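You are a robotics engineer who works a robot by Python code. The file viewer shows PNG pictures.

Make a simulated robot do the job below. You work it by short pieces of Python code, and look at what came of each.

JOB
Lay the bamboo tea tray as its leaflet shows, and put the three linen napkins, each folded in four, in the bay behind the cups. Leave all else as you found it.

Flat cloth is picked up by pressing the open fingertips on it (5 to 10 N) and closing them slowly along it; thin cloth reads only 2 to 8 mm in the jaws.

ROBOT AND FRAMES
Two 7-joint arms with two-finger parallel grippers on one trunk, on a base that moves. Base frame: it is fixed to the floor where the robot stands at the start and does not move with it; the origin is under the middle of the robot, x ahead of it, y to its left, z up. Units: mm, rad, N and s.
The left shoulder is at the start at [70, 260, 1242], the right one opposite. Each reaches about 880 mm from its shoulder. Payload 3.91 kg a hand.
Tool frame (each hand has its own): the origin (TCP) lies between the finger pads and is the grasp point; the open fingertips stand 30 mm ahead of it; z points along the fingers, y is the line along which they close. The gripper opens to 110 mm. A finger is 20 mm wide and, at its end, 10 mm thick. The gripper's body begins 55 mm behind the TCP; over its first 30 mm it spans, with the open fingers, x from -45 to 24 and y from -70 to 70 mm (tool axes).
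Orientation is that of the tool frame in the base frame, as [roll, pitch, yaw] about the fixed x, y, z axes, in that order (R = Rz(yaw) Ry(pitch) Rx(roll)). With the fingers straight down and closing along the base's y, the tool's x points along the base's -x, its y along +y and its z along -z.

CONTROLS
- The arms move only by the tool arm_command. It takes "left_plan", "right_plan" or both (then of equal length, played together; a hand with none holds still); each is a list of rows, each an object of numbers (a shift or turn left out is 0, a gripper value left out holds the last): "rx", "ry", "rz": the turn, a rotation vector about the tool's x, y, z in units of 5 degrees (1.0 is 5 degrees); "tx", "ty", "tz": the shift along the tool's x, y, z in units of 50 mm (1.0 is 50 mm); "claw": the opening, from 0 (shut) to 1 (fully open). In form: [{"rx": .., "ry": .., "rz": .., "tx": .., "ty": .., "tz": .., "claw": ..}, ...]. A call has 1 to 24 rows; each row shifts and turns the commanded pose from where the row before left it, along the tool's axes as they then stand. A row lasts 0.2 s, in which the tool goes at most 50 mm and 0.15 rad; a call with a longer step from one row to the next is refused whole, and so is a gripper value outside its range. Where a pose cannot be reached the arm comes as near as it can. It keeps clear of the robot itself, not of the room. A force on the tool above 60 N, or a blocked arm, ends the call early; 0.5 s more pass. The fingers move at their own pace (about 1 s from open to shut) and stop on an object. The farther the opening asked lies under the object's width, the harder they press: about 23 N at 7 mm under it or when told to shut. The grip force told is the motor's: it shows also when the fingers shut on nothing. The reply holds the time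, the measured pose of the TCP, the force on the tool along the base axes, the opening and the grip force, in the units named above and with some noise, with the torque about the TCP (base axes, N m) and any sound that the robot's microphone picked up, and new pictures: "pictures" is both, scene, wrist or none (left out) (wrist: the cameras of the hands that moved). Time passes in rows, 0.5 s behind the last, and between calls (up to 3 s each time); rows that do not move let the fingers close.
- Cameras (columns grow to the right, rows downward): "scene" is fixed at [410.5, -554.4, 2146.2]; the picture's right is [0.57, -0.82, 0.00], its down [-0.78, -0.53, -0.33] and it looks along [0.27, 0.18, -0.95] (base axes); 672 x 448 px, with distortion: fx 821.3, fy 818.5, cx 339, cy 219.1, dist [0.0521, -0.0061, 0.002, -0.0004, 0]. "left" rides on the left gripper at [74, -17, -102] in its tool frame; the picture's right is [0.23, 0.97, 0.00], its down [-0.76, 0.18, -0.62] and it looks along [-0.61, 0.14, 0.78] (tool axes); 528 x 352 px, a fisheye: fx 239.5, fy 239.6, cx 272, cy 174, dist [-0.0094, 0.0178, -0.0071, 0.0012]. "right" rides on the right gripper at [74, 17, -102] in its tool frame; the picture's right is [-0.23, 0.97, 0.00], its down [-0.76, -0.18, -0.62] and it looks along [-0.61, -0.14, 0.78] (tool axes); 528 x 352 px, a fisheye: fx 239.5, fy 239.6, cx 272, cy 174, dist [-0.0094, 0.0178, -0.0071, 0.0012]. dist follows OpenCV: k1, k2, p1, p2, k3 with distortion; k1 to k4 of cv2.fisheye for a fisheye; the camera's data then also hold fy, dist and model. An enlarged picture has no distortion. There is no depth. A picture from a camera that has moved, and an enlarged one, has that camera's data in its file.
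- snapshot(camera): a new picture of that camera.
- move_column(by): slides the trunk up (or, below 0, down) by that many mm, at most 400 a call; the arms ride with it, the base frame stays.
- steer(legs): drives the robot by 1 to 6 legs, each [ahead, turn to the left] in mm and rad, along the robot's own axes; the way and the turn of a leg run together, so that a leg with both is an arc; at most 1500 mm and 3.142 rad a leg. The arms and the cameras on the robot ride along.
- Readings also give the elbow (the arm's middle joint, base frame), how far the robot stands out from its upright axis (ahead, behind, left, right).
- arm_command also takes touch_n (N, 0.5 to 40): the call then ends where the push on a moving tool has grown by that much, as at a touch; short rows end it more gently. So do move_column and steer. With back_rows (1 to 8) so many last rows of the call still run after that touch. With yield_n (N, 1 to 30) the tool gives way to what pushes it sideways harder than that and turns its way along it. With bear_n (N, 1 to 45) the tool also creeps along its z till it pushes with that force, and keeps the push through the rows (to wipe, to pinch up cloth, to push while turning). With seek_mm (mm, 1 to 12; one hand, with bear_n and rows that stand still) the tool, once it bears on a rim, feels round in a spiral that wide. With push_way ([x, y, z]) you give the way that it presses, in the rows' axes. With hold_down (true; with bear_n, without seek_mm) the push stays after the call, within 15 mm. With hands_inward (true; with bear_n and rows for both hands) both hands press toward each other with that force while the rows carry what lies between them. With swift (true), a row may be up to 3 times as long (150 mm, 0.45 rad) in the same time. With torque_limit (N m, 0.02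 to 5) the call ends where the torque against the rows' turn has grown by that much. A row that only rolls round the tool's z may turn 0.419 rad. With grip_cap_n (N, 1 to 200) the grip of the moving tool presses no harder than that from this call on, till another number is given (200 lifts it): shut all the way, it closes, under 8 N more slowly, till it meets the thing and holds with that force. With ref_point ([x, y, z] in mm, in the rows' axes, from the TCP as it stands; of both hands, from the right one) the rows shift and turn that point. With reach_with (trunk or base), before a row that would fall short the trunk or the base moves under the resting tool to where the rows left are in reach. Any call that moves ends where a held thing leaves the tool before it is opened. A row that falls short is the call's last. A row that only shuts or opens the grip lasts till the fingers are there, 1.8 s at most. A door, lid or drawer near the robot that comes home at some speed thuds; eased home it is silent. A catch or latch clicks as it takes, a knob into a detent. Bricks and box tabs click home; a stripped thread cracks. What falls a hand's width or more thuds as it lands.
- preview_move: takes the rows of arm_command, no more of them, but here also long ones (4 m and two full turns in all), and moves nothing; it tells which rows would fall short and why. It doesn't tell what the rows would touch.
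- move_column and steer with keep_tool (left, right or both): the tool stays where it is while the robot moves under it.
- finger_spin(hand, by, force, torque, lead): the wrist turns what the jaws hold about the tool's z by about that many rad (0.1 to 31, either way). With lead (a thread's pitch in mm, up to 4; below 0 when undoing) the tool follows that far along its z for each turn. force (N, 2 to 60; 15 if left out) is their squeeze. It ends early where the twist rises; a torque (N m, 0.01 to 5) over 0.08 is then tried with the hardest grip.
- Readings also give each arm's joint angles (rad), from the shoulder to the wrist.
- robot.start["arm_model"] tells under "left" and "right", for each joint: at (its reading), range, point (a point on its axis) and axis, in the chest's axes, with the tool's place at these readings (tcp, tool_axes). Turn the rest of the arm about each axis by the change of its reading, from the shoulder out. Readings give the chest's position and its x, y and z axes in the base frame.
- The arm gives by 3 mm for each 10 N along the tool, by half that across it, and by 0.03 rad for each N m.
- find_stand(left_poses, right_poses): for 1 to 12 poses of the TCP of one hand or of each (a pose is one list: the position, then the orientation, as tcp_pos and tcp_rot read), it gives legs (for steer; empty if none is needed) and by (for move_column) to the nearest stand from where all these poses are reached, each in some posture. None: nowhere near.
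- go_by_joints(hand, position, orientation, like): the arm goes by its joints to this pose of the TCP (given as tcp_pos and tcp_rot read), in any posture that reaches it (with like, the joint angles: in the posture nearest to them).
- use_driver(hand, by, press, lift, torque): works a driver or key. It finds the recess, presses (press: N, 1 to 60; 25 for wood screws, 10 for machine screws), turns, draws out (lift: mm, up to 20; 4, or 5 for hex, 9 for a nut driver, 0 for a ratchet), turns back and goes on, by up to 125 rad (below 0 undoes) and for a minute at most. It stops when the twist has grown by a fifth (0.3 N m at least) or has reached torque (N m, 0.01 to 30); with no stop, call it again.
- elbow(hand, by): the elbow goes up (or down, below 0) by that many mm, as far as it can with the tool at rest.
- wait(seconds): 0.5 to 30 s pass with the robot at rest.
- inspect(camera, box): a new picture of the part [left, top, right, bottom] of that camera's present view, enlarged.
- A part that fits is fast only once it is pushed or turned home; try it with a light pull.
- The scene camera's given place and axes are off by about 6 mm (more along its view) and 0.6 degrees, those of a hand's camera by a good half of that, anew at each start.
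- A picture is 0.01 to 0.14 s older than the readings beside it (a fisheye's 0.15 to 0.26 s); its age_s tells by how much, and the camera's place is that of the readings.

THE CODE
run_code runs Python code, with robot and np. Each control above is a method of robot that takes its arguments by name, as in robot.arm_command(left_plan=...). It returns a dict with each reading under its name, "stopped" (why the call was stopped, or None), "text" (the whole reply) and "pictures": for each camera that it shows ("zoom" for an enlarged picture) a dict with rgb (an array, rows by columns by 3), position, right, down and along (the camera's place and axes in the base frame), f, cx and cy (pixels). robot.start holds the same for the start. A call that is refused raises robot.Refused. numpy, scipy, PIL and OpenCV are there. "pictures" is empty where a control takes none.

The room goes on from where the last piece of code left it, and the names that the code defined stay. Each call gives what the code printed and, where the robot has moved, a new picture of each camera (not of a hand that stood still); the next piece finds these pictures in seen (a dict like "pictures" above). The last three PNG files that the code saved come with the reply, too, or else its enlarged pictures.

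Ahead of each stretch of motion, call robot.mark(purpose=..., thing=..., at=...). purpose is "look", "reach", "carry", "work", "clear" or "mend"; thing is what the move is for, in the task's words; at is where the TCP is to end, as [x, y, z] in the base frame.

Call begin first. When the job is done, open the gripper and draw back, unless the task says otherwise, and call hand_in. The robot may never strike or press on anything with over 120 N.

Request:
begin()

```text
The code runs in /workdir/runs/start0.
time: 0.0
left_tcp_pos: [315.2, 34.5, 988.4]
left_tcp_rot: [-3.14, 0.002, -3.14]
left_force: [0.0, 0.0, 0.0]
left_moment: [0.0, 0.0, 0.0]
left_grip_width: 110.0
left_grip_force: 0.0
left_joint angles: [1.944, -0.058, -1.918, 2.318, -1.052, 0.037, -2.391]
left_elbow: [424.0, 209.0, 1370.0]
right_tcp_pos: [429.3, -441.1, 1012.5]
right_tcp_rot: [-3.138, -0.002, 3.138]
right_force: [0.0, 0.0, 0.0]
right_moment: [0.0, 0.0, 0.0]
right_grip_width: 110.0
right_grip_force: 0.1
right_joint angles: [-0.714, 2.293, 0.316, 2.068, -0.871, 0.227, 2.531]
right_elbow: [261.0, -538.0, 1417.0]
trunk travel left (down, up): [-752.0, 188.0]
robot x, y, heading: [-1.1, -1.1, 0.004]
stands out: [510.0, 280.0, 320.0, 620.0]
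chest position: [0.2, -0.3, 1241.9]
chest axes: [[1.0, 0.0, -0.0002], [0.0, 1.0, 0.0002], [0.0002, -0.0002, 1.0]]
at 0 s; pictures: scene, right, left
```

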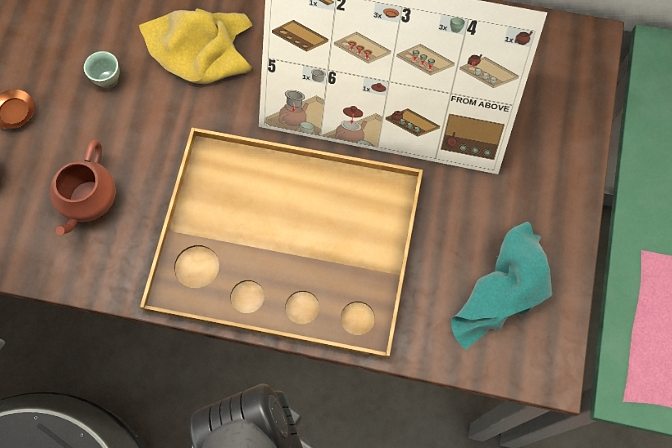

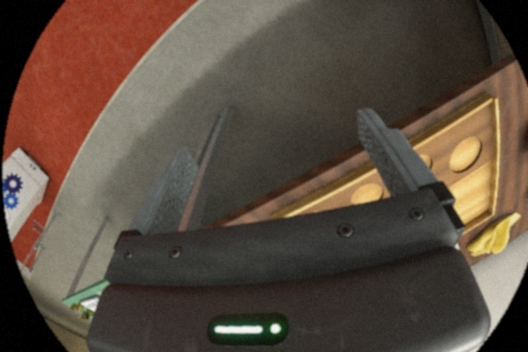

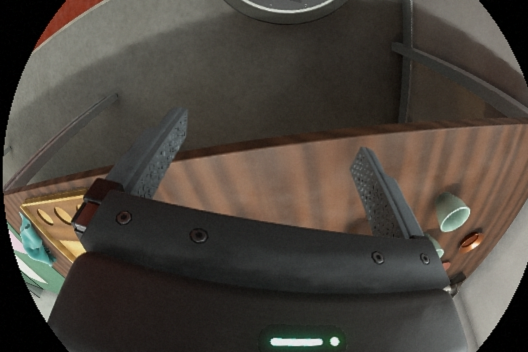

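```python
import os
print(os.getcwd(), os.listdir('.'))
s=robot.start
print(s.keys())
for k,v in s['pictures'].items():
    print(k,{a:(b if a!='rgb' else b.shape) for a,b in v.items()})
print(s['arm_model'])
from PIL import Image
r=robot.inspect(camera='scene', box=[250,0,400,100])
Image.fromarray(r['pictures']['zoom']['rgb']).save('z1.png')
r=robot.inspect(camera='scene', box=[390,0,550,107])
Image.fromarray(r['pictures']['zoom']['rgb']).save('z2.png')
r=robot.inspect(camera='scene', box=[250,50,400,150])
Image.fromarray(r['pictures']['zoom']['rgb']).save('z3.png')
print(r['text'])
```

```text
/workdir/runs/start0 ['now.json', '.link', '.new', '.mark', '.shown', 'printed.txt', 'pics']
dict_keys(['stopped', 'text', 'time', 'left_tcp_pos', 'left_tcp_rot', 'left_force', 'left_moment', 'left_grip_width', 'left_grip_force', 'left_joint angles', 'left_elbow', 'right_tcp_pos', 'right_tcp_rot', 'right_force', 'right_moment', 'right_grip_width', 'right_grip_force', 'right_joint angles', 'right_elbow', 'trunk travel left (down, up)', 'robot x, y, heading', 'stands out', 'chest position', 'chest axes', 'pictures', 'arm_model'])
scene {'position': array([ 410.5, -554.4, 2146.2]), 'right': array([ 0.5651, -0.825 ,  0.    ]), 'down': array([-0.7798, -0.5341, -0.3266]), 'along': array([ 0.2695,  0.1846, -0.9451]), 'f': 821.3, 'cx': 339.0, 'cy': 219.1, 'fy': 818.5, 'dist': array([ 0.0521, -0.0061,  0.002 , -0.0004,  0.    ]), 'model': 'radial', 'age_s': 0.084, 'rgb': (448, 672, 3)}
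right {'position': array([ 355.4, -422.7, 1113.3]), 'right': array([ 0.2297,  0.9732, -0.0039]), 'down': array([ 0.7628, -0.1776,  0.6218]), 'along': array([ 0.6045, -0.1458, -0.7832]), 'f': 239.5, 'cx': 272.0, 'cy': 174.0, 'fy': 239.6, 'dist': array([-0.0094,  0.0178, -0.0071,  0.0012]), 'model': 'fisheye', 'age_s': 0.192, 'rgb': (352, 528, 3)}
left {'position': array([ 242.5,   17.3, 1090.3]), 'right': array([-0.2285,  0.9735, -0.0018]), 'down': array([0.7616, 0.1799, 0.6225]), 'along': array([ 0.6064,  0.1408, -0.7826]), 'f': 239.5, 'cx': 272.0, 'cy': 174.0, 'fy': 239.6, 'dist': array([-0.0094,  0.0178, -0.0071,  0.0012]), 'model': 'fisheye', 'age_s': 0.206, 'rgb': (352, 528, 3)}
{'left': {'at': [1.94482, -0.05829, -1.91829, 2.31745, -1.05174, 0.03665, -2.3918], 'range': [[-1.15192, 2.96706], [-0.40143, 2.56563], [-2.56563, 2.56563], [0.03491, 2.51327], [-1.46608, 1.46608], [-2.00713, 2.00713], [-3.00197, 3.00197]], 'point': [[69.8, 188.0, 0.0], [69.8, 260.4, 0.0], [175.3, 253.8, 41.5], [423.7, 209.3, 127.7], [312.5, 37.5, 14.0], [314.6, 35.4, -63.5], [314.7, 35.3, -118.5]], 'axis': [[0.0, -1.0, 0.0002], [-0.3656, 0.0002, 0.9308], [-0.9292, 0.0581, -0.365], [0.3622, 0.3398, -0.868], [-0.7319, 0.6803, -0.0391], [0.6808, 0.7325, -0.0008], [-0.0013, 0.0023, 1.0]], 'slides': [False, False, False, False, False, False, False], 'tcp': [314.9, 34.9, -253.5], 'tool_axes': [[-1.0, -0.0009, -0.0013], [-0.0009, 1.0, -0.0023], [0.0013, -0.0023, -1.0]]}, 'right': {'at': [-0.71367, 2.29336, 0.3166, 2.06874, -0.87092, 0.22742, 2.53055], 'range': [[-1.15192, 2.96706], [-0.40143, 2.56563], [-2.56563, 2.56563], [0.03491, 2.51327], [-1.46608, 1.46608], [-2.00713, 2.00713], [-3.00197, 3.00197]], 'point': [[69.8, -187.5, 0.1], [69.8, -259.9, 0.1], [118.9, -345.0, 56.9], [260.6, -537.3, 175.6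], [415.0, -429.6, 36.4], [429.2, -440.0, -39.1], [429.1, -440.2, -94.1]], 'axis': [[0.0, -1.0, 0.0002], [-0.7561, 0.0001, 0.6545], [0.4328, -0.7501, 0.5001], [0.2311, 0.6285, 0.7427], [0.7964, -0.5607, 0.2267], [0.5764, 0.8172, -0.0037], [-0.0011, -0.0037, -1.0]], 'slides': [False, False, False, False, False, False, False], 'tcp': [429.0, -440.7, -229.1], 'tool_axes': [[-1.0, 0.0032, 0.001], [0.0032, 1.0, -0.0038], [-0.0011, -0.0037, -1.0]]}}
4.47 times; it has an f, cx and cy of its own
at 0 s; pictures: z1.png, z2.png, z3.png
```

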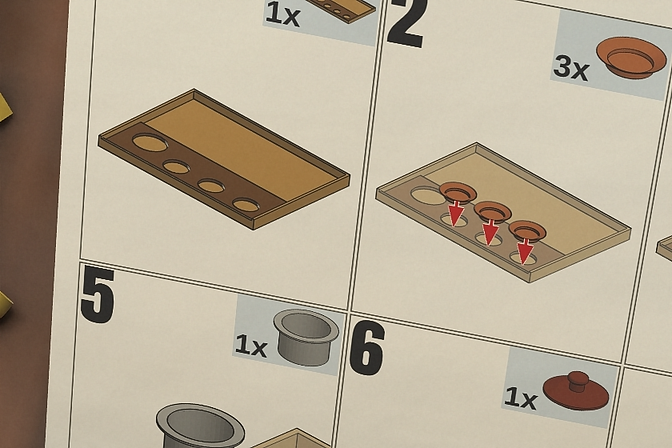

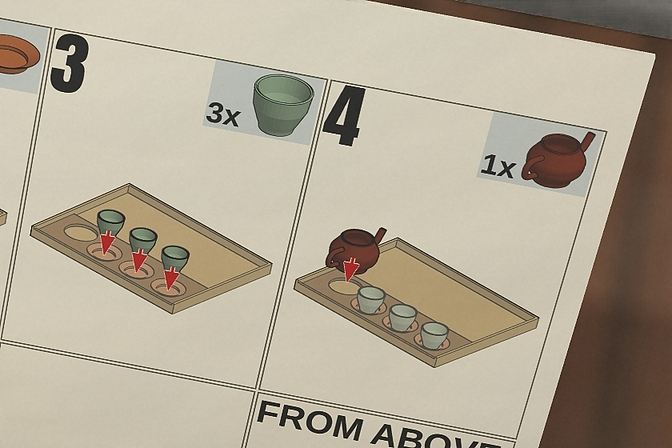

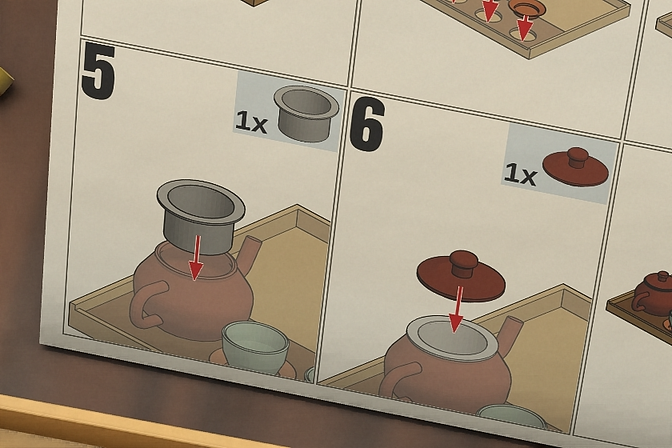

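```python
def zoom(cam,box,name):
    r=robot.inspect(camera=cam, box=box)
    Image.fromarray(r['pictures']['zoom']['rgb']).save(name)
    return r['pictures']['zoom']
z=zoom('scene',[380,88,510,175],'z1.png')
z=zoom('scene',[0,30,200,250],'z2.png')
z=zoom('scene',[130,110,440,370],'z3.png')
```

```text
at 0 s; pictures: z1.png, z2.png, z3.png
```

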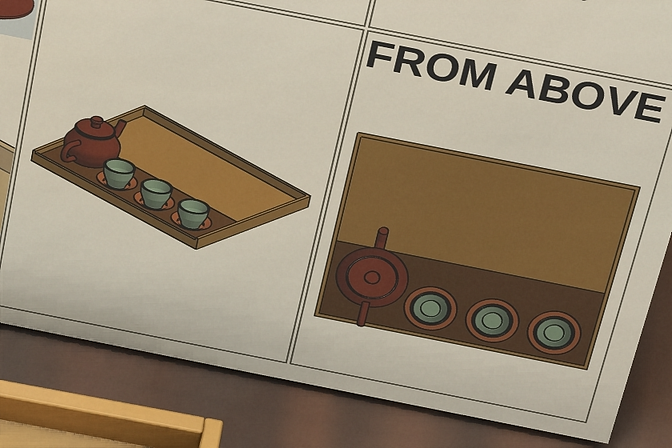

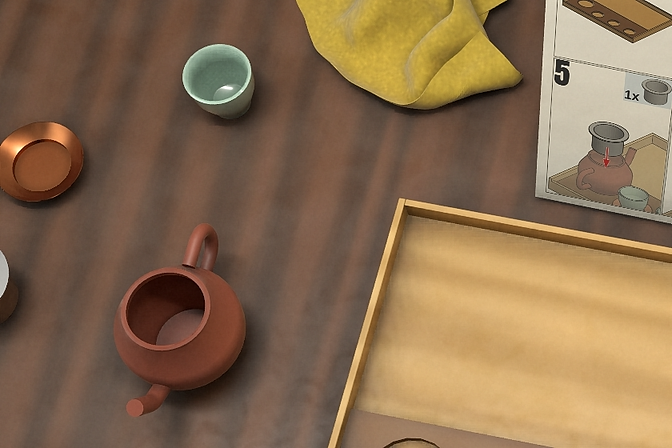

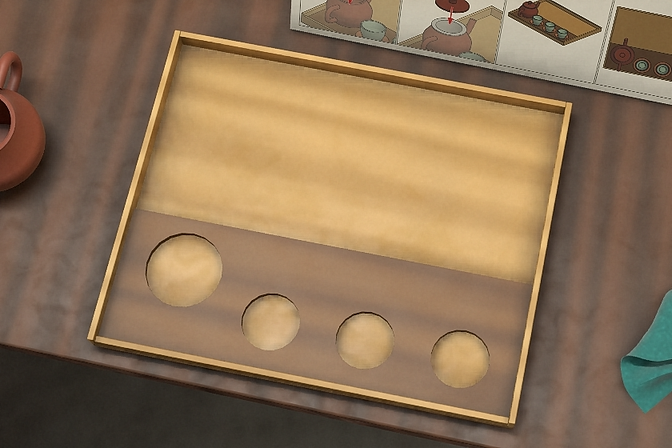

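```python
import cv2, json
from scipy.spatial.transform import Rotation as Rot
from scipy.optimize import least_squares
np.set_printoptions(precision=2,suppress=True,linewidth=160)
def camR(p): return np.array([p['right'],p['down'],p['along']],float)
def rays(p,uv):
    uv=np.atleast_2d(np.array(uv,float))
    K=np.array([[p['f'],0,p['cx']],[0,p.get('fy',p['f']),p['cy']],[0,0,1]])
    m=p.get('model')
    if m=='fisheye':
        x=(uv[:,0]-p['cx'])/p['f']; y=(uv[:,1]-p['cy'])/p['fy']
        td=np.hypot(x,y); k=p['dist']; t=td.copy()
        for i in range(15):
            t=td/(1+k[0]*t**2+k[1]*t**4+k[2]*t**6+k[3]*t**8)
        s=np.sin(t)/np.maximum(td,1e-9)
        d=np.c_[x*s,y*s,np.cos(t)]
    elif m=='radial':
        n=cv2.undistortPoints(uv.reshape(-1,1,2),K,np.array(p['dist'],float)).reshape(-1,2)
        d=np.c_[n,np.ones(len(n))]
    else:
        d=np.c_[(uv[:,0]-p['cx'])/p['f'],(uv[:,1]-p['cy'])/p.get('fy',p['f']),np.ones(len(uv))]
    d=d@camR(p)
    return d/np.linalg.norm(d,axis=1,keepdims=True)
def proj(p,P):
    P=np.atleast_2d(np.array(P,float))
    c=(P-p['position'])@camR(p).T
    m=p.get('model')
    if m=='fisheye':
        r=np.hypot(c[:,0],c[:,1]); t=np.arctan2(r,c[:,2]); k=p['dist']
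        td=t*(1+k[0]*t**2+k[1]*t**4+k[2]*t**6+k[3]*t**8)
        x=c[:,0]/np.maximum(r,1e-9)*td; y=c[:,1]/np.maximum(r,1e-9)*td
    else:
        x=c[:,0]/c[:,2]; y=c[:,1]/c[:,2]
        if m=='radial':
            k1,k2,p1,p2,k3=p['dist']; r2=x*x+y*y; g=1+k1*r2+k2*r2**2+k3*r2**3
            x,y=x*g+2*p1*x*y+p2*(r2+2*x*x), y*g+p1*(r2+2*y*y)+2*p2*x*y
    return np.c_[p['cx']+p['f']*x,p['cy']+p.get('fy',p['f'])*y]
def onz(p,uv,z):
    d=rays(p,uv); t=(z-p['position'][2])/d[:,2]
    return p['position']+d*t[:,None]
def tri(obs):
    A=np.zeros((3,3));b=np.zeros(3)
    for p,uv in obs:
        d=rays(p,uv)[0]; M=np.eye(3)-np.outer(d,d); A+=M; b+=M@p['position']
    X=np.linalg.solve(A,b)
    res=[np.linalg.norm(np.cross(X-p['position'],rays(p,uv)[0])) for p,uv in obs]
    return X,np.array(res)
P0=robot.start['pictures']
zl=zoom('left',[380,130,528,320],'z1.png')
zl2=zoom('left',[0,150,150,310],'z2.png')
zr=zoom('right',[330,50,528,280],'z3.png')
print({a:(b if a!='rgb' else b.shape) for a,b in zl.items()})
```

```text
{'position': array([ 242.5,   17.3, 1090.3]), 'right': array([-0.23,  0.97, -0.  ]), 'down': array([0.76, 0.18, 0.62]), 'along': array([ 0.61,  0.14, -0.78]), 'f': 214.5, 'cx': 67.8, 'cy': 67.8, 'age_s': 0.206, 'rgb': (528, 528, 3)}
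at 0 s; pictures: z1.png, z2.png, z3.png
```

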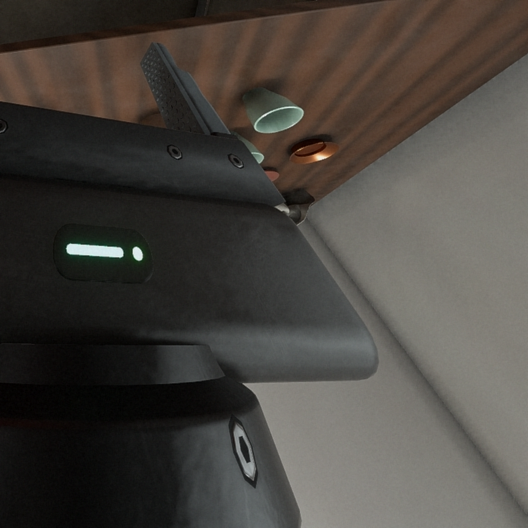

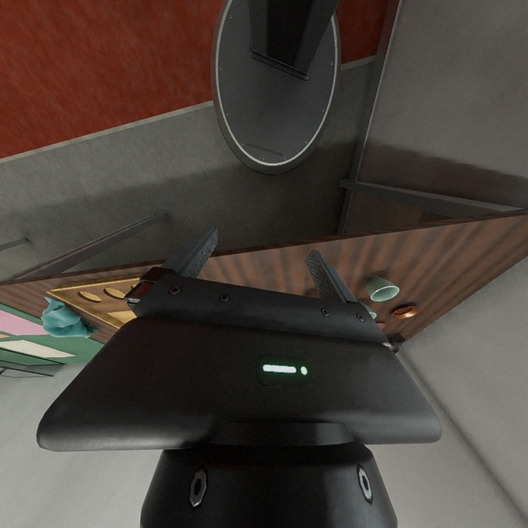

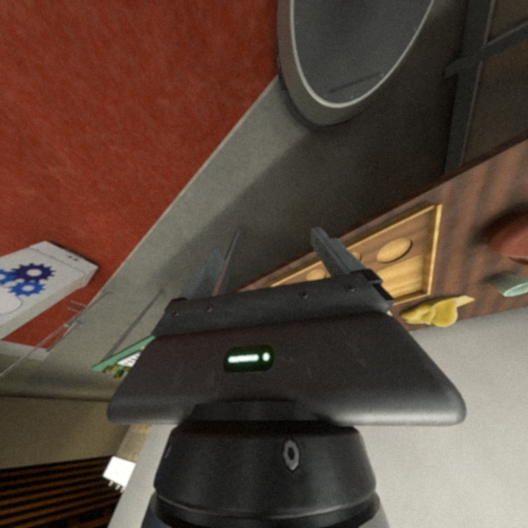

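```python
for z in (zl2,zr): print({a:(b if a!='rgb' else b.shape) for a,b in z.items()})
def up(p,box,k,name,grid=10):
    from PIL import ImageDraw
    im=Image.fromarray(p['rgb']).crop(box); im=im.resize((im.width*k,im.height*k),Image.BICUBIC)
    if grid:
        d=ImageDraw.Draw(im)
        for x in range((box[0]//grid+1)*grid,box[2],grid):
            X=(x-box[0]+.5)*k; d.line([X,0,X,6],fill=(255,0,0)); 
            if x%(2*grid)==0: d.text((X-8,7),str(x),fill=(0,255,255))
        for y in range((box[1]//grid+1)*grid,box[3],grid):
            Y=(y-box[1]+.5)*k; d.line([0,Y,6,Y],fill=(255,0,0))
            if y%(2*grid)==0: d.text((8,Y-5),str(y),fill=(0,255,255))
    im.save(name)
up(P0['right'],(370,50,528,270),4,'z1.png')
up(P0['left'],(0,160,140,300),6,'z2.png')
up(P0['left'],(400,160,528,300),6,'z3.png')
```

```text
{'position': array([ 242.5,   17.3, 1090.3]), 'right': array([-0.23,  0.97, -0.  ]), 'down': array([0.76, 0.18, 0.62]), 'along': array([ 0.61,  0.14, -0.78]), 'f': 123.1, 'cx': 263.8, 'cy': 263.8, 'age_s': 0.206, 'rgb': (528, 528, 3)}
{'position': array([ 355.4, -422.7, 1113.3]), 'right': array([ 0.23,  0.97, -0.  ]), 'down': array([ 0.76, -0.18,  0.62]), 'along': array([ 0.6 , -0.15, -0.78]), 'f': 123.1, 'cx': 263.8, 'cy': 263.8, 'age_s': 0.192, 'rgb': (528, 528, 3)}
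at 0 s; pictures: z1.png, z2.png, z3.png
```

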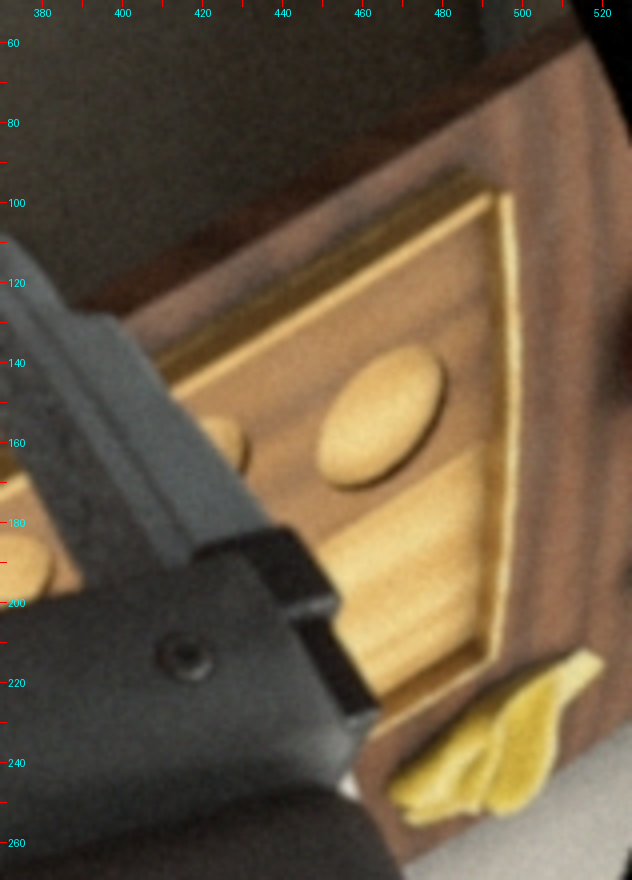

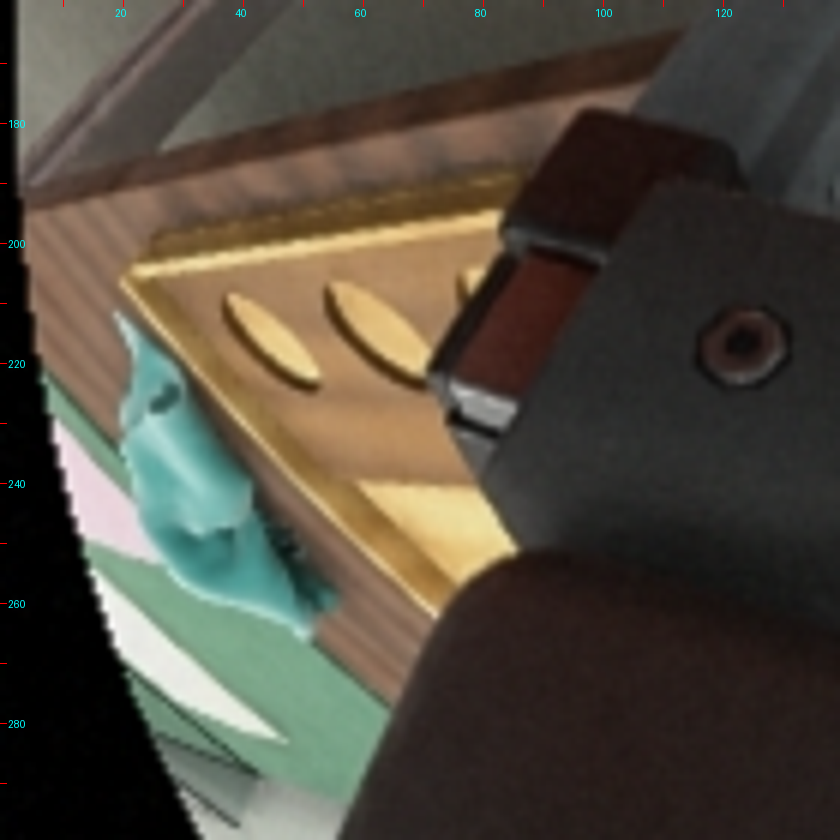

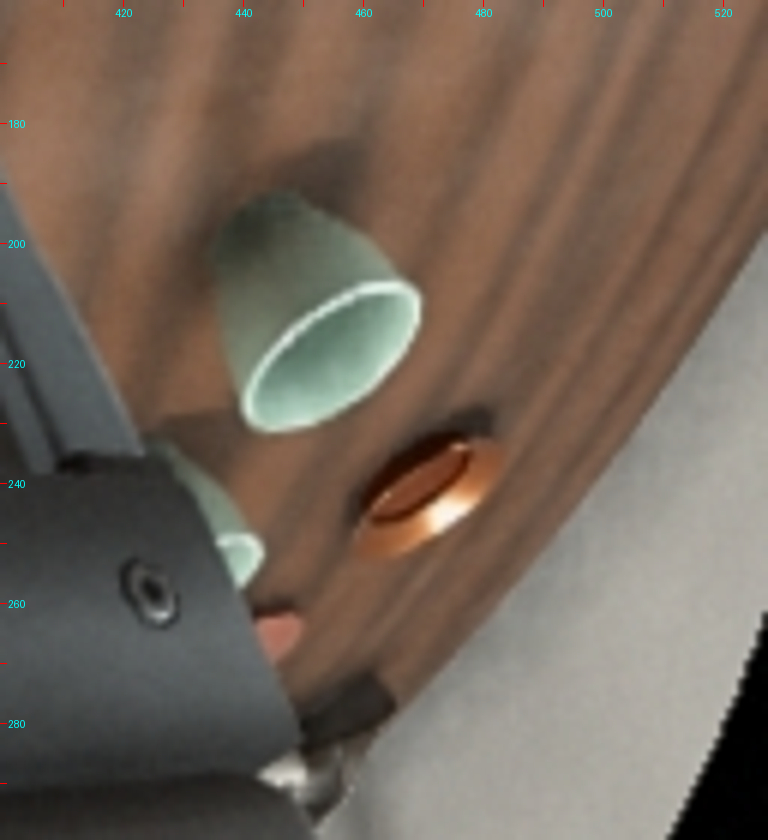

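```python
S=P0['scene']
print('FL',tri([(S,(141.5,306)),(P0['right'],(496.5,98))]))
print('BL',tri([(S,(192,128.5)),(P0['right'],(493,213))]))
print('FR',tri([(S,(389.5,355)),(P0['left'],(20,205))]))
print('pothole',tri([(S,(197,266.5)),(P0['right'],(464.5,154))]))
print('hole3',tri([(S,(358,318)),(P0['left'],(45,216))]))
```

```text
FL (array([ 477.79, -132.17,  876.32]), array([0.1, 0.1]))
BL (array([766.85,  -5.07, 871.69]), array([1.39, 1.39]))
FR (array([ 634.31, -495.81,  873.96]), array([1.11, 1.11]))
pothole (array([ 580.25, -159.89,  860.53]), array([0.56, 0.56]))
hole3 (array([ 657.63, -421.52,  861.93]), array([1.58, 1.58]))
at 0 s; pictures: none, as the robot has not moved
```

```python
from PIL import ImageDraw
c=onz(S,[(141.5,306),(192,128.5),(423,170),(389.5,355)],874); print(c)
print([np.linalg.norm(c[i]-c[(i+1)%4]) for i in range(4)])
print(np.degrees(np.arctan2(*(c[1]-c[0])[[1,0]])),np.degrees(np.arctan2(*(c[2]-c[3])[[1,0]])),np.degrees(np.arctan2(*(c[0]-c[3])[[1,0]]))-90)
e=onz(S,[(0,292),(580,413),(625,22),(548,8)],850); print(e, np.degrees(np.arctan2(*(e[0]-e[1])[[1,0]]))-90)
TH=np.radians(23.4)
def Rz(a): return Rot.from_euler('z',a).as_matrix()
RT=Rz(TH)
def T2B(p): return np.array(p,float)@RT.T
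def B2T(p): return np.array(p,float)@RT
print(B2T(c),B2T(e))
def topview(p,z,ur,vr,k=1.0,name=None,grid=50,lab=True):
    # table frame: u ahead (up in picture), v left (left in picture)
    W=int((vr[1]-vr[0])*k);H=int((ur[1]-ur[0])*k)
    vv,uu=np.meshgrid(vr[1]-(np.arange(W))/k,ur[1]-(np.arange(H))/k)
    P=T2B(np.c_[uu.ravel(),vv.ravel(),np.full(uu.size,z)])
    q=proj(p,P).astype(np.float32)
    bad=((P-p['position'])@p['along'])<(-1e9 if p.get('model')=='fisheye' else 0); q[bad]=-10
    im=cv2.remap(p['rgb'],q[:,0].reshape(H,W),q[:,1].reshape(H,W),cv2.INTER_CUBIC)
    if name:
        I=Image.fromarray(im); d=ImageDraw.Draw(I,'RGBA')
        if grid:
            for u in range(int(np.ceil(ur[0]/grid)*grid),int(ur[1]),grid):
                y=(ur[1]-u)*k; d.line([0,y,W,y],fill=(255,255,255,50)); d.text((2,y-10),str(u),fill=(0,255,255,255))
            for v in range(int(np.ceil(vr[0]/grid)*grid),int(vr[1]),grid):
                x=(vr[1]-v)*k; d.line([x,0,x,H],fill=(255,255,255,50)); d.text((x+2,2),str(v),fill=(0,255,255,255))
        I.save(name)
    return im
topview(S,850,(200,1000),(-1150,50),1,'z1.png');
topview(P0['left'],850,(200,1000),(-600,800),0.8,'z2.png');
```

```text
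[[ 477.83 -131.35  874.  ]
 [ 767.08   -7.16  874.  ]
 [ 924.68 -372.55  874.  ]
 [ 633.37 -496.43  874.  ]]
[np.float64(314.78461018632566), np.float64(397.9268008698024), np.float64(316.5600176869216), np.float64(396.83755889605595)]
23.235416465948372 23.03808755691603 23.075095897339935
[[ 370.55   77.73  850.  ]
 [ 728.89 -784.05  850.  ]
 [1384.44 -513.61  850.  ]
 [1332.77 -384.49  850.  ]] 22.578740907307164
[[ 386.37 -310.31  874.  ]
 [ 701.15 -311.22  874.  ]
 [ 700.67 -709.14  874.  ]
 [ 384.12 -707.14  874.  ]] [[  370.94   -75.83   850.  ]
 [  357.56 -1009.04   850.  ]
 [ 1066.6  -1021.2    850.  ]
 [ 1070.46  -882.17   850.  ]]
at 0 s; pictures: z1.png, z2.png
```

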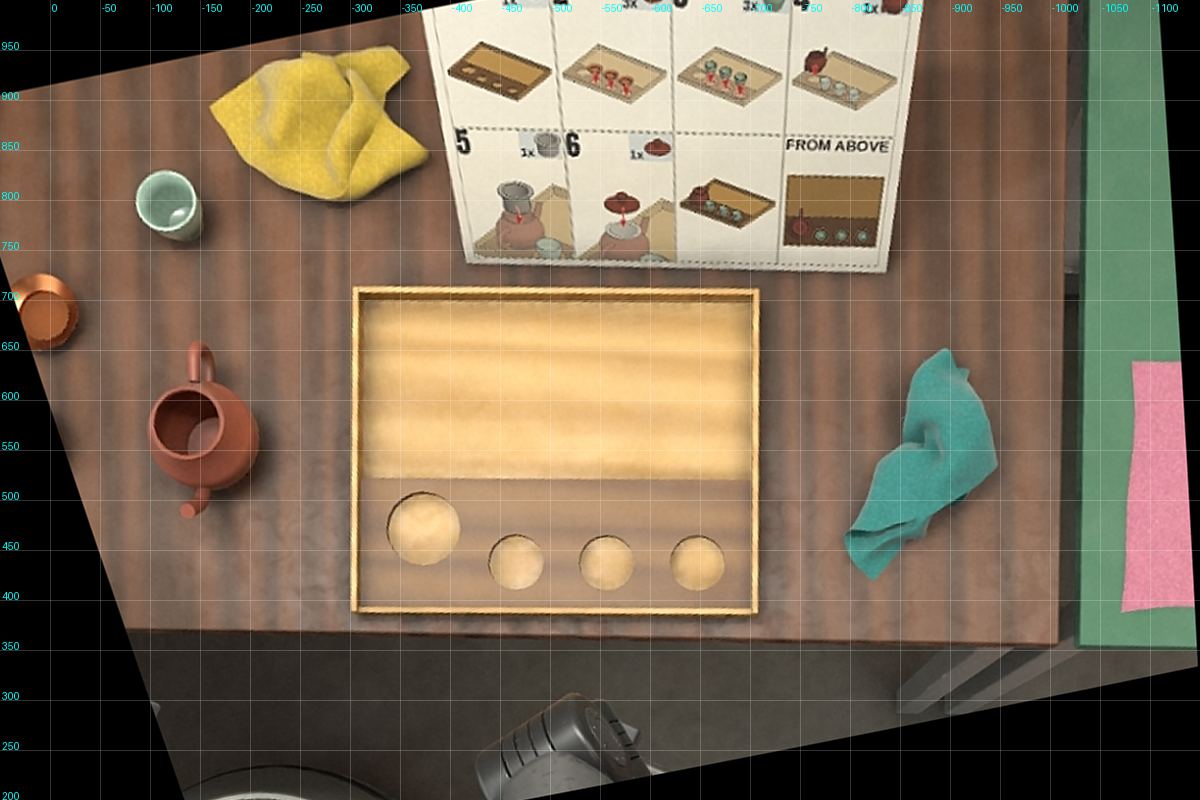

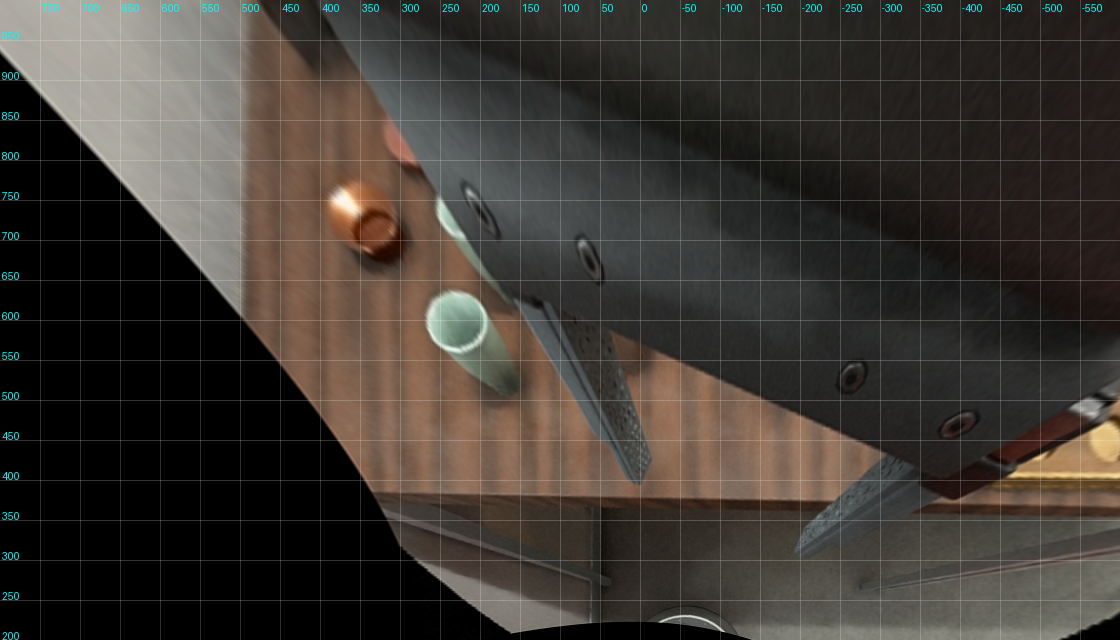

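```python
z=zoom('scene',[560,230,672,420],'z1.png')
z=zoom('scene',[440,215,570,355],'z2.png')
z=zoom('scene',[130,0,265,90],'z3.png')
```

```text
at 0 s; pictures: z1.png, z2.png, z3.png
```

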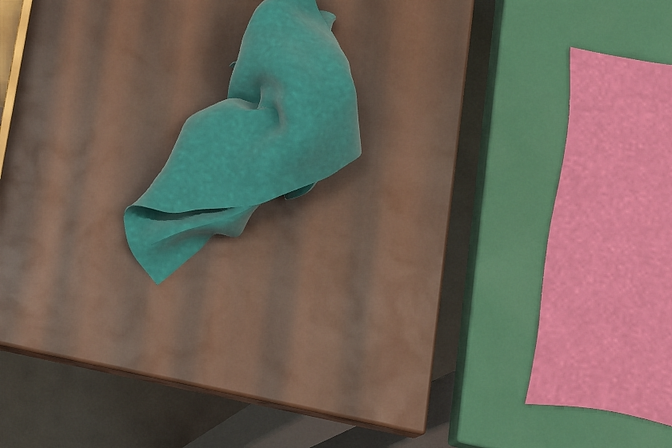

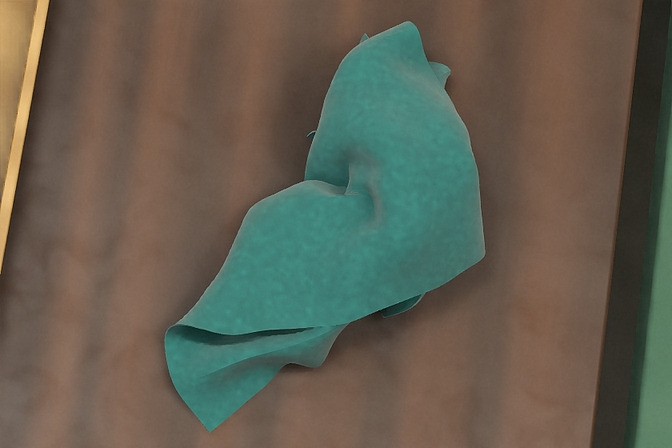

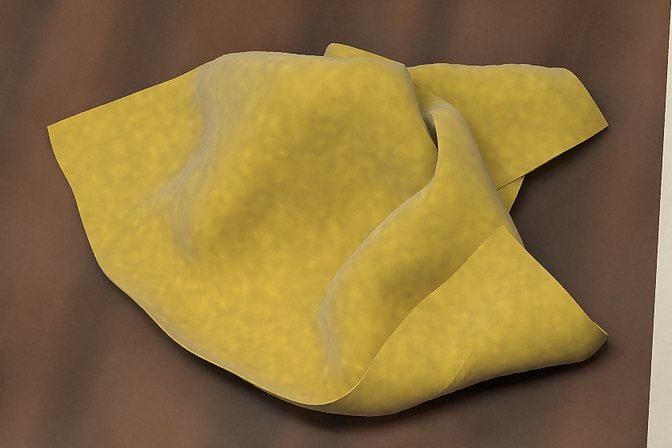

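```python
up(P0['right'],(0,130,160,340),5,'z1.png')
topview(P0['left'],850,(100,1300),(-2400,-600),0.6,'z2.png',grid=100);
topview(P0['right'],850,(100,1300),(-2400,-600),0.6,'z3.png',grid=100);
```

```text
at 0 s; pictures: z1.png, z2.png, z3.png
```

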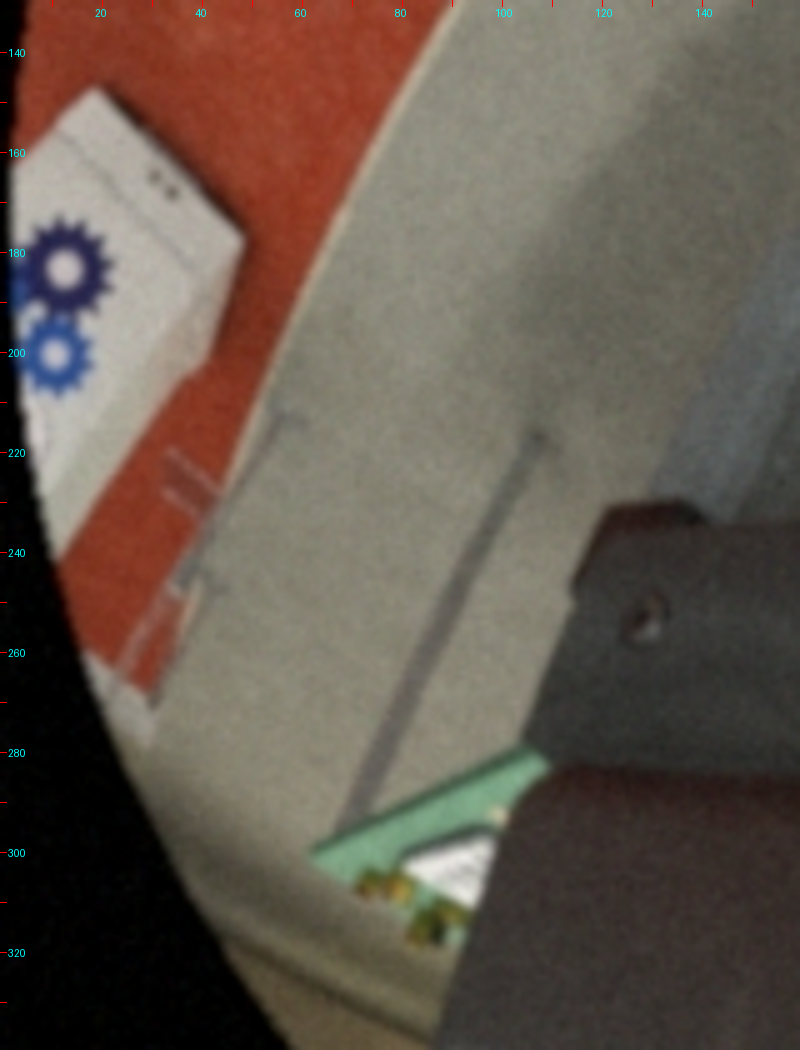

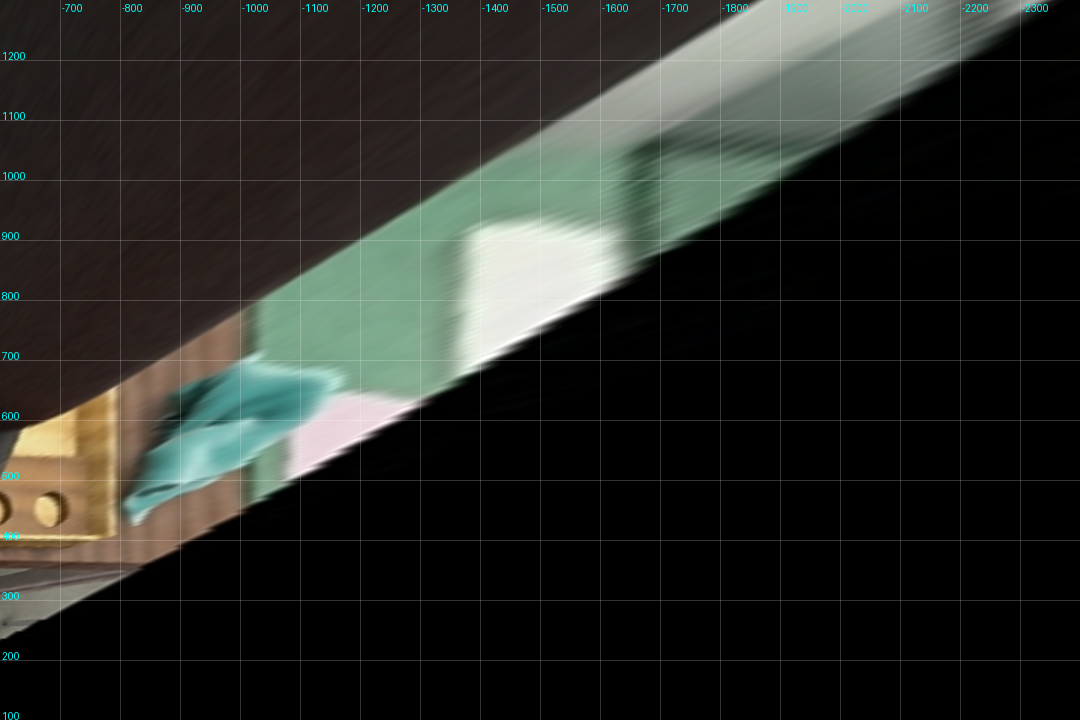

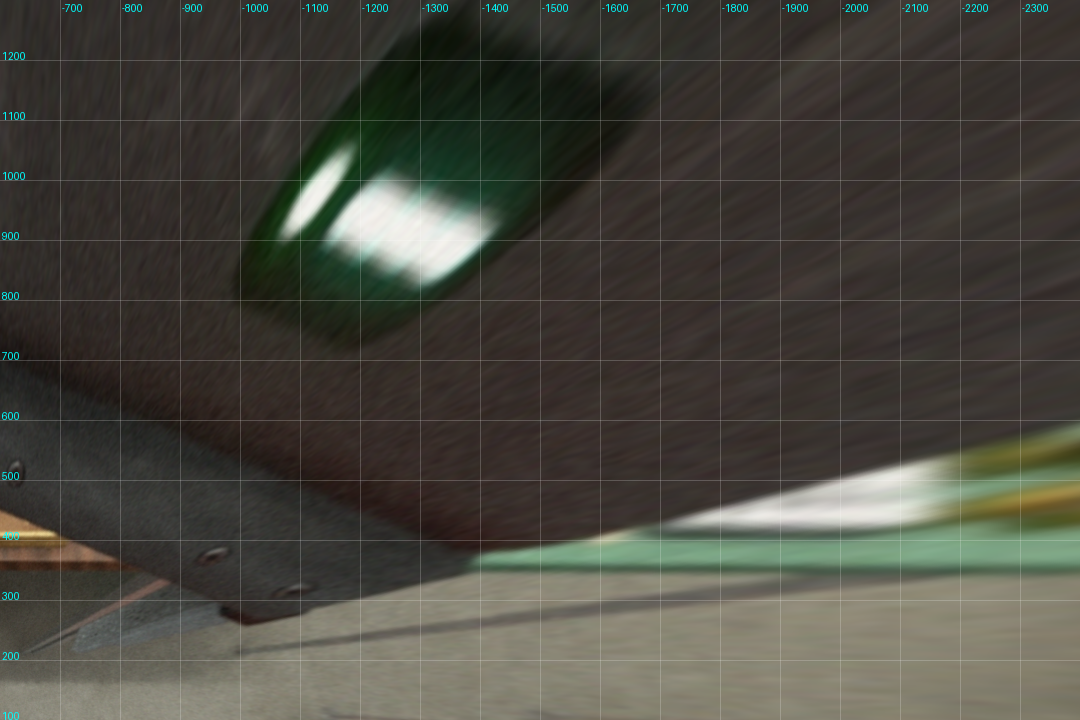

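```python
lib=r'''
import numpy as np, cv2
from scipy.spatial.transform import Rotation as Rot, Slerp
from scipy.optimize import least_squares
AM=robot.start['arm_model']
def fk_chest(h,q):
    m=AM[h]; R=np.eye(3); t=np.zeros(3); pts=[]; axs=[]
    for i in range(7):
        a=np.array(m['axis'][i]); a=a/np.linalg.norm(a); p=np.array(m['point'][i])
        pts.append(R@p+t); axs.append(R@a)
        Ri=Rot.from_rotvec(a*(q[i]-m['at'][i])).as_matrix(); ti=p-Ri@p
        t=R@ti+t; R=R@Ri
    return R@np.array(m['tcp'])+t, R@np.array(m['tool_axes']).T, np.array(pts), np.array(axs)
def ik_chest(h,p,R,q0,it=60,margin=0.08):
    rg=np.array(AM[h]['range']); q=np.array(q0,float); lo=rg[:,0]+margin; hi=rg[:,1]-margin
    for k in range(it):
        P,Rc,pts,axs=fk_chest(h,q)
        e=np.r_[(p-P)/300,Rot.from_matrix(R@Rc.T).as_rotvec()]
        if np.linalg.norm(e)<1e-3: break
        J=np.r_[np.cross(axs,P-pts).T/300,axs.T]
        w=np.ones(7)
        for rep in range(3):
            Jw=J*w; dq=w*(Jw.T@np.linalg.solve(Jw@Jw.T+1e-3*np.eye(6),e))
            bad=((q<=lo+1e-6)&(dq<0))|((q>=hi-1e-6)&(dq>0))
            if not bad.any(): break
            w[bad]=0
        n=np.abs(dq).max()
        if n>0.3: dq*=0.3/n
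        q=np.clip(q+dq,lo,hi)
    return q,np.linalg.norm(e[:3])*300,np.linalg.norm(e[3:])
def eulR(e): return Rot.from_euler('xyz',e).as_matrix()
def Reul(R): return Rot.from_matrix(R).as_euler('xyz')
RDOWN=np.diag([-1.,1.,-1.])
def tool(yaw,tilt=0,side=0):
    # yaw in degrees from the table's u axis; tilt>0: fingers point away from the camera side
    return Rz(TH+np.radians(yaw))@Rot.from_euler('y',-np.radians(tilt)).as_matrix()@Rot.from_euler('x',np.radians(side)).as_matrix()@RDOWN
ST={'last':robot.start}
def note(r):
    ST['last']={**ST['last'],**{k:v for k,v in r.items() if k!='pictures'}}; return r
def pose(h):
    r=ST['last']; return np.array(r[h+'_tcp_pos'],float),eulR(r[h+'_tcp_rot'])
def yawof(R):
    y=R[:,1]; return (np.degrees(np.arctan2(y[1],y[0])-TH)-90+180)%360-180
def show(r=None,hands=('left','right')):
    r=r or ST['last']
    print('t',r.get('time'),'stopped:',r.get('stopped'))
    for h in hands:
        if h+'_tcp_pos' not in r: continue
        R=eulR(r[h+'_tcp_rot'])
        print(h,'T',B2T(r[h+'_tcp_pos']).round(1),'yaw %.1f'%yawof(R),'z',B2T(R[:,2]).round(3).tolist(),'F',B2T(r[h+'_force']).round(1),'M',B2T(r[h+'_moment']).round(2),'w',r[h+'_grip_width'],'g',r[h+'_grip_force'],'q',np.round(r[h+'_joint angles'],2),'elb',B2T(r[h+'_elbow']).round(0))
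    for l in r.get('text','').split('\n'):
        if not l.startswith(('left_','right_','time','chest','trunk','stands','robot x')): print('  |',l)
def rows_from(p0,R0,ps,Rs,claws=None):
    rows=[];p,R=p0,R0
    for i,(pn,Rn) in enumerate(zip(ps,Rs)):
        t=R.T@(pn-p)/50; rv=Rot.from_matrix(R.T@Rn).as_rotvec()/np.radians(5)
        d=dict(tx=float(t[0]),ty=float(t[1]),tz=float(t[2]),rx=float(rv[0]),ry=float(rv[1]),rz=float(rv[2]))
        if claws is not None and claws[i] is not None: d['claw']=float(np.clip(claws[i]/110,0,1))
        rows.append(d); p,R=pn,Rn
    return rows
def dense(p0,R0,wps,blend=40):
    # wps: list of (pos in base, R or None[, blend]); corners rounded; rotation spread over the path between given R
    P=[p0]+[np.array(w[0],float) for w in wps]; n=len(P)
    pts=[P[0]]; key=[0]
    for i in range(1,n):
        if i<n-1:
            b=wps[i-1][2] if len(wps[i-1])>2 else blend
            a=P[i]-P[i-1]; c=P[i+1]-P[i]; la,lc=np.linalg.norm(a),np.linalg.norm(c)
            ba=min(b,la*(0.5 if i>1 else 0.8)); bc=min(b,lc*(0.5 if i<n-2 else 0.8))
            A=P[i]-a/max(la,1e-9)*ba; C=P[i]+c/max(lc,1e-9)*bc
            pts+=list(np.linspace(pts[-1],A,30)[1:])
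            for k,s in enumerate(np.linspace(0,1,21)[1:]):
                pts.append((1-s)**2*A+2*s*(1-s)*P[i]+s*s*C)
                if k==9: key.append(len(pts)-1)
        else:
            pts+=list(np.linspace(pts[-1],P[i],30)[1:]); key.append(len(pts)-1)
    pts=np.array(pts); s=np.r_[0,np.cumsum(np.linalg.norm(np.diff(pts,axis=0),axis=1)+1e-4)]
    kk=[0];RR=[R0]
    for i,w in enumerate(wps):
        if w[1] is not None: kk.append(key[i+1]);RR.append(w[1])
    if kk[-1]!=len(pts)-1: kk.append(len(pts)-1);RR.append(RR[-1])
    Rs=Slerp(s[kk],Rot.from_matrix(RR))(s)
    return pts,Rs,key
def sample(pts,Rs,v=45,w=0.135,n=None,ease=1.5):
    dp=np.linalg.norm(np.diff(pts,axis=0),axis=1); dr=(Rs[:-1].inv()*Rs[1:]).magnitude()
    c=np.r_[0,np.cumsum(np.maximum(dp/v,dr/w)+1e-7)]
    N=n or max(1,int(np.ceil(c[-1]+ (ease if c[-1]>1 else 0))))
    prof=np.ones(N)
    if N>=3 and ease>0:
        spare=N-c[-1]
        red=np.zeros(N); red[0]+=0.45; red[-1]+=0.65
        if N>=5: red[-2]+=0.3; red[1]+=0.1
        prof=1-red*min(1,max(spare,0)/red.sum())
    cs=np.cumsum(prof)/prof.sum()*c[-1]; cs[-1]=c[-1]
    ps=np.array([np.interp(cs,c,pts[:,k]) for k in range(3)]).T
    return ps,Slerp(c,Rs)(np.clip(cs,0,c[-1])).as_matrix(),np.interp(cs,c,np.arange(len(c)))
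def plan(h,wps,claw=None,claw_at=0.0,v=45,w=0.135,n=None,blend=40,start=None,ease=1.5):
    p0,R0=start or pose(h)
    pts,Rs,key=dense(p0,R0,[(T2B(x[0]),)+tuple(x[1:]) for x in wps],blend)
    ps,RR,idx=sample(pts,Rs,v,w,n,ease)
    cl=[None]*len(ps)
    if claw is not None: cl[min(len(ps)-1,int(claw_at*len(ps)))]=claw
    return rows_from(p0,R0,ps,RR,cl)
def cmd(h,rows,**kw):
    r=None
    for i in range(0,len(rows),24):
        r=note(robot.arm_command(**{h+'_plan':rows[i:i+24]},**kw))
        if r['stopped']: break
    return r
def prev(h,rows):
    return robot.preview_move(**{h+'_plan':rows})['text']
def mark(purpose,thing,atT): robot.mark(purpose=purpose,thing=thing,at=[float(x) for x in T2B(atT)])
def snap(cam): return robot.snapshot(camera=cam)['pictures'][cam]
'''
open('lib.py','w').write(lib); exec(lib)
for h in ('left','right'):
    P,R,pts,_=fk_chest(h,robot.start[h+'_joint angles']); print(P+robot.start['chest position'],R)
show()
def reach_test(h,base,hd,zc,targets,seeds=6):
    Rb=Rz(TH+np.radians(hd)); pb=T2B([base[0],base[1],zc]); out=[]
    rng=np.random.default_rng(0); rg=np.array(AM[h]['range'])
    for p,R in targets:
        best=(1e9,None)
        for s in range(seeds):
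            q0=AM[h]['at'] if s==0 else rng.uniform(rg[:,0],rg[:,1])
            q,ep,er=ik_chest(h,Rb.T@(T2B(p)-pb),Rb.T@R,q0)
            if ep+er*300<best[0]: best=(ep+er*300,q)
            if best[0]<1: break
        out.append(best)
    return out
tg=[((690,315,885),tool(30)),((800,270,885),tool(30)),((685,0,885),tool(0)),((437,-465,890),tool(-30)),((437,-645,890),tool(-30)),((437,-645,980),tool(-30))]
for base,hd in [((100,-330),-30),((100,-300),-23),((60,-300),-23),((130,-330),-10)]:
    print(base,hd)
    for e,q in reach_test('left',base,hd,1242,tg): print('   %.0f'%e,q)
```

```text
[314.77  34.77 988.27] [[-1. -0.  0.]
 [-0.  1. -0.]
 [-0. -0. -1.]]
[ 429.22 -441.41 1012.58] [[-1.  0. -0.]
 [ 0.  1. -0.]
 [ 0. -0. -1.]]
t 0.0 stopped: None
left T [303.  -93.5 988.4] yaw -23.3 z [0.001, -0.002, -1.0] F [0. 0. 0.] M [0. 0. 0.] w 110.0 g 0.0 q [ 1.94 -0.06 -1.92  2.32 -1.05  0.04 -2.39] elb [ 472.   23. 1370.]
right T [ 218.8 -575.3 1012.5] yaw -23.6 z [-0.003, -0.002, -1.0] F [0. 0. 0.] M [0. 0. 0.] w 110.0 g 0.1 q [-0.71  2.29  0.32  2.07 -0.87  0.23  2.53] elb [  26. -597. 1417.]
(100, -330) -30
   0 [ 1.91  1.21  2.26  0.94  0.71  0.63 -2.92]
   40 [-1.07  1.95 -0.4   0.93 -0.07  0.78  2.92]
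   0 [ 0.49  1.46 -0.7   1.82 -1.39 -0.15  2.4 ]
   0 [ 1.71 -0.01 -2.11  2.11 -1.03 -0.14 -2.67]
   14 [ 1.69 -0.32 -2.09  1.43 -1.01  0.18 -2.92]
   0 [ 1.89 -0.32 -2.    1.47 -1.06  0.35 -2.9 ]
(100, -300) -23
   0 [ 1.87  0.96  2.34  1.1   0.66  0.56 -2.91]
   33 [ 1.65  0.88  2.49  0.73  0.8   0.74 -2.55]
   0 [ 1.47 -0.03  1.78  1.78  1.38 -0.14 -2.91]
   0 [ 1.71 -0.17 -2.08  1.89 -1.02 -0.03 -2.82]
   104 [ 1.67 -0.32 -2.    1.48 -0.99  0.08 -2.92]
   81 [ 1.6  -0.32 -1.63  1.2  -1.39  0.09  2.92]
(60, -300) -23
   0 [ 1.78  0.99  2.49  0.89  0.65  0.7  -2.83]
   93 [-1.07  2.14 -0.22  1.07 -0.21  0.66  2.92]
   0 [ 1.47  0.    1.76  1.59  1.38 -0.11 -2.77]
   0 [ 1.75 -0.13 -2.15  1.82 -0.94  0.03 -2.92]
   105 [ 1.75 -0.32 -2.14  1.44 -0.84  0.18 -2.92]
   59 [ 1.64 -0.32 -1.67  1.16 -1.39  0.11  2.92]
(130, -330) -10
   0 [ 1.77  0.75  2.49  1.    0.65  0.62 -2.86]
   57 [ 1.58  0.66  2.49  0.59  0.89  0.77 -2.43]
   0 [ 1.47 -0.25  1.75  1.68  1.38 -0.12 -2.83]
   2 [ 1.63 -0.32 -1.96  1.84 -1.16 -0.05 -2.92]
   147 [ 1.27 -0.32 -1.57  1.42 -1.39 -0.3   2.9 ]
   153 [ 1.51 -0.32 -1.53  1.45 -1.39 -0.05  2.92]
at 0 s; pictures: none, as the robot has not moved
```

```python
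tgt=(540,110,1100)
rows=plan('left',[((380,-30,1070),None),(tgt,tool(5,12))],blend=80)
print(len(rows)); print(prev('left',rows))
```

```text
10
every row is in reach
at 0 s; pictures: scene
```

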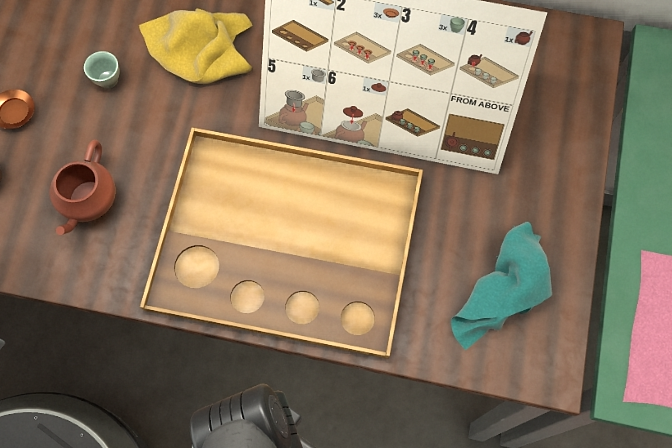

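```python
mark('look','saucers, cups, strainer and lid',tgt)
r=cmd('left',rows); show(r)
L1=snap('left')
topview(L1,850,(350,1100),(-450,550),1.1,'z1.png');
```

```text
t 2.6 stopped: None
left T [ 540.6  109.9 1099.1] yaw 4.8 z [0.204, 0.018, -0.979] F [-0.1 -0.4  0.2] M [ 0.05 -0.    0.  ] w 110.0 g 0.1 q [ 2.27  0.74 -2.12  2.26 -1.3   0.17 -2.8 ] elb [ 479.  334. 1421.]
right T [ 219.  -575.5 1012.3] yaw -23.6 z [-0.003, -0.002, -1.0] F [ 0.4 -0.4 -0.3] M [0.06 0.05 0.  ] w 110.0 g 0.0 q [-0.72  2.29  0.32  2.07 -0.87  0.23  2.53] elb [  26. -597. 1417.]
  | left joints allow a turn about the tool's z of: [0.175, -5.76]
at 3 s; pictures: scene, left, z1.png
```

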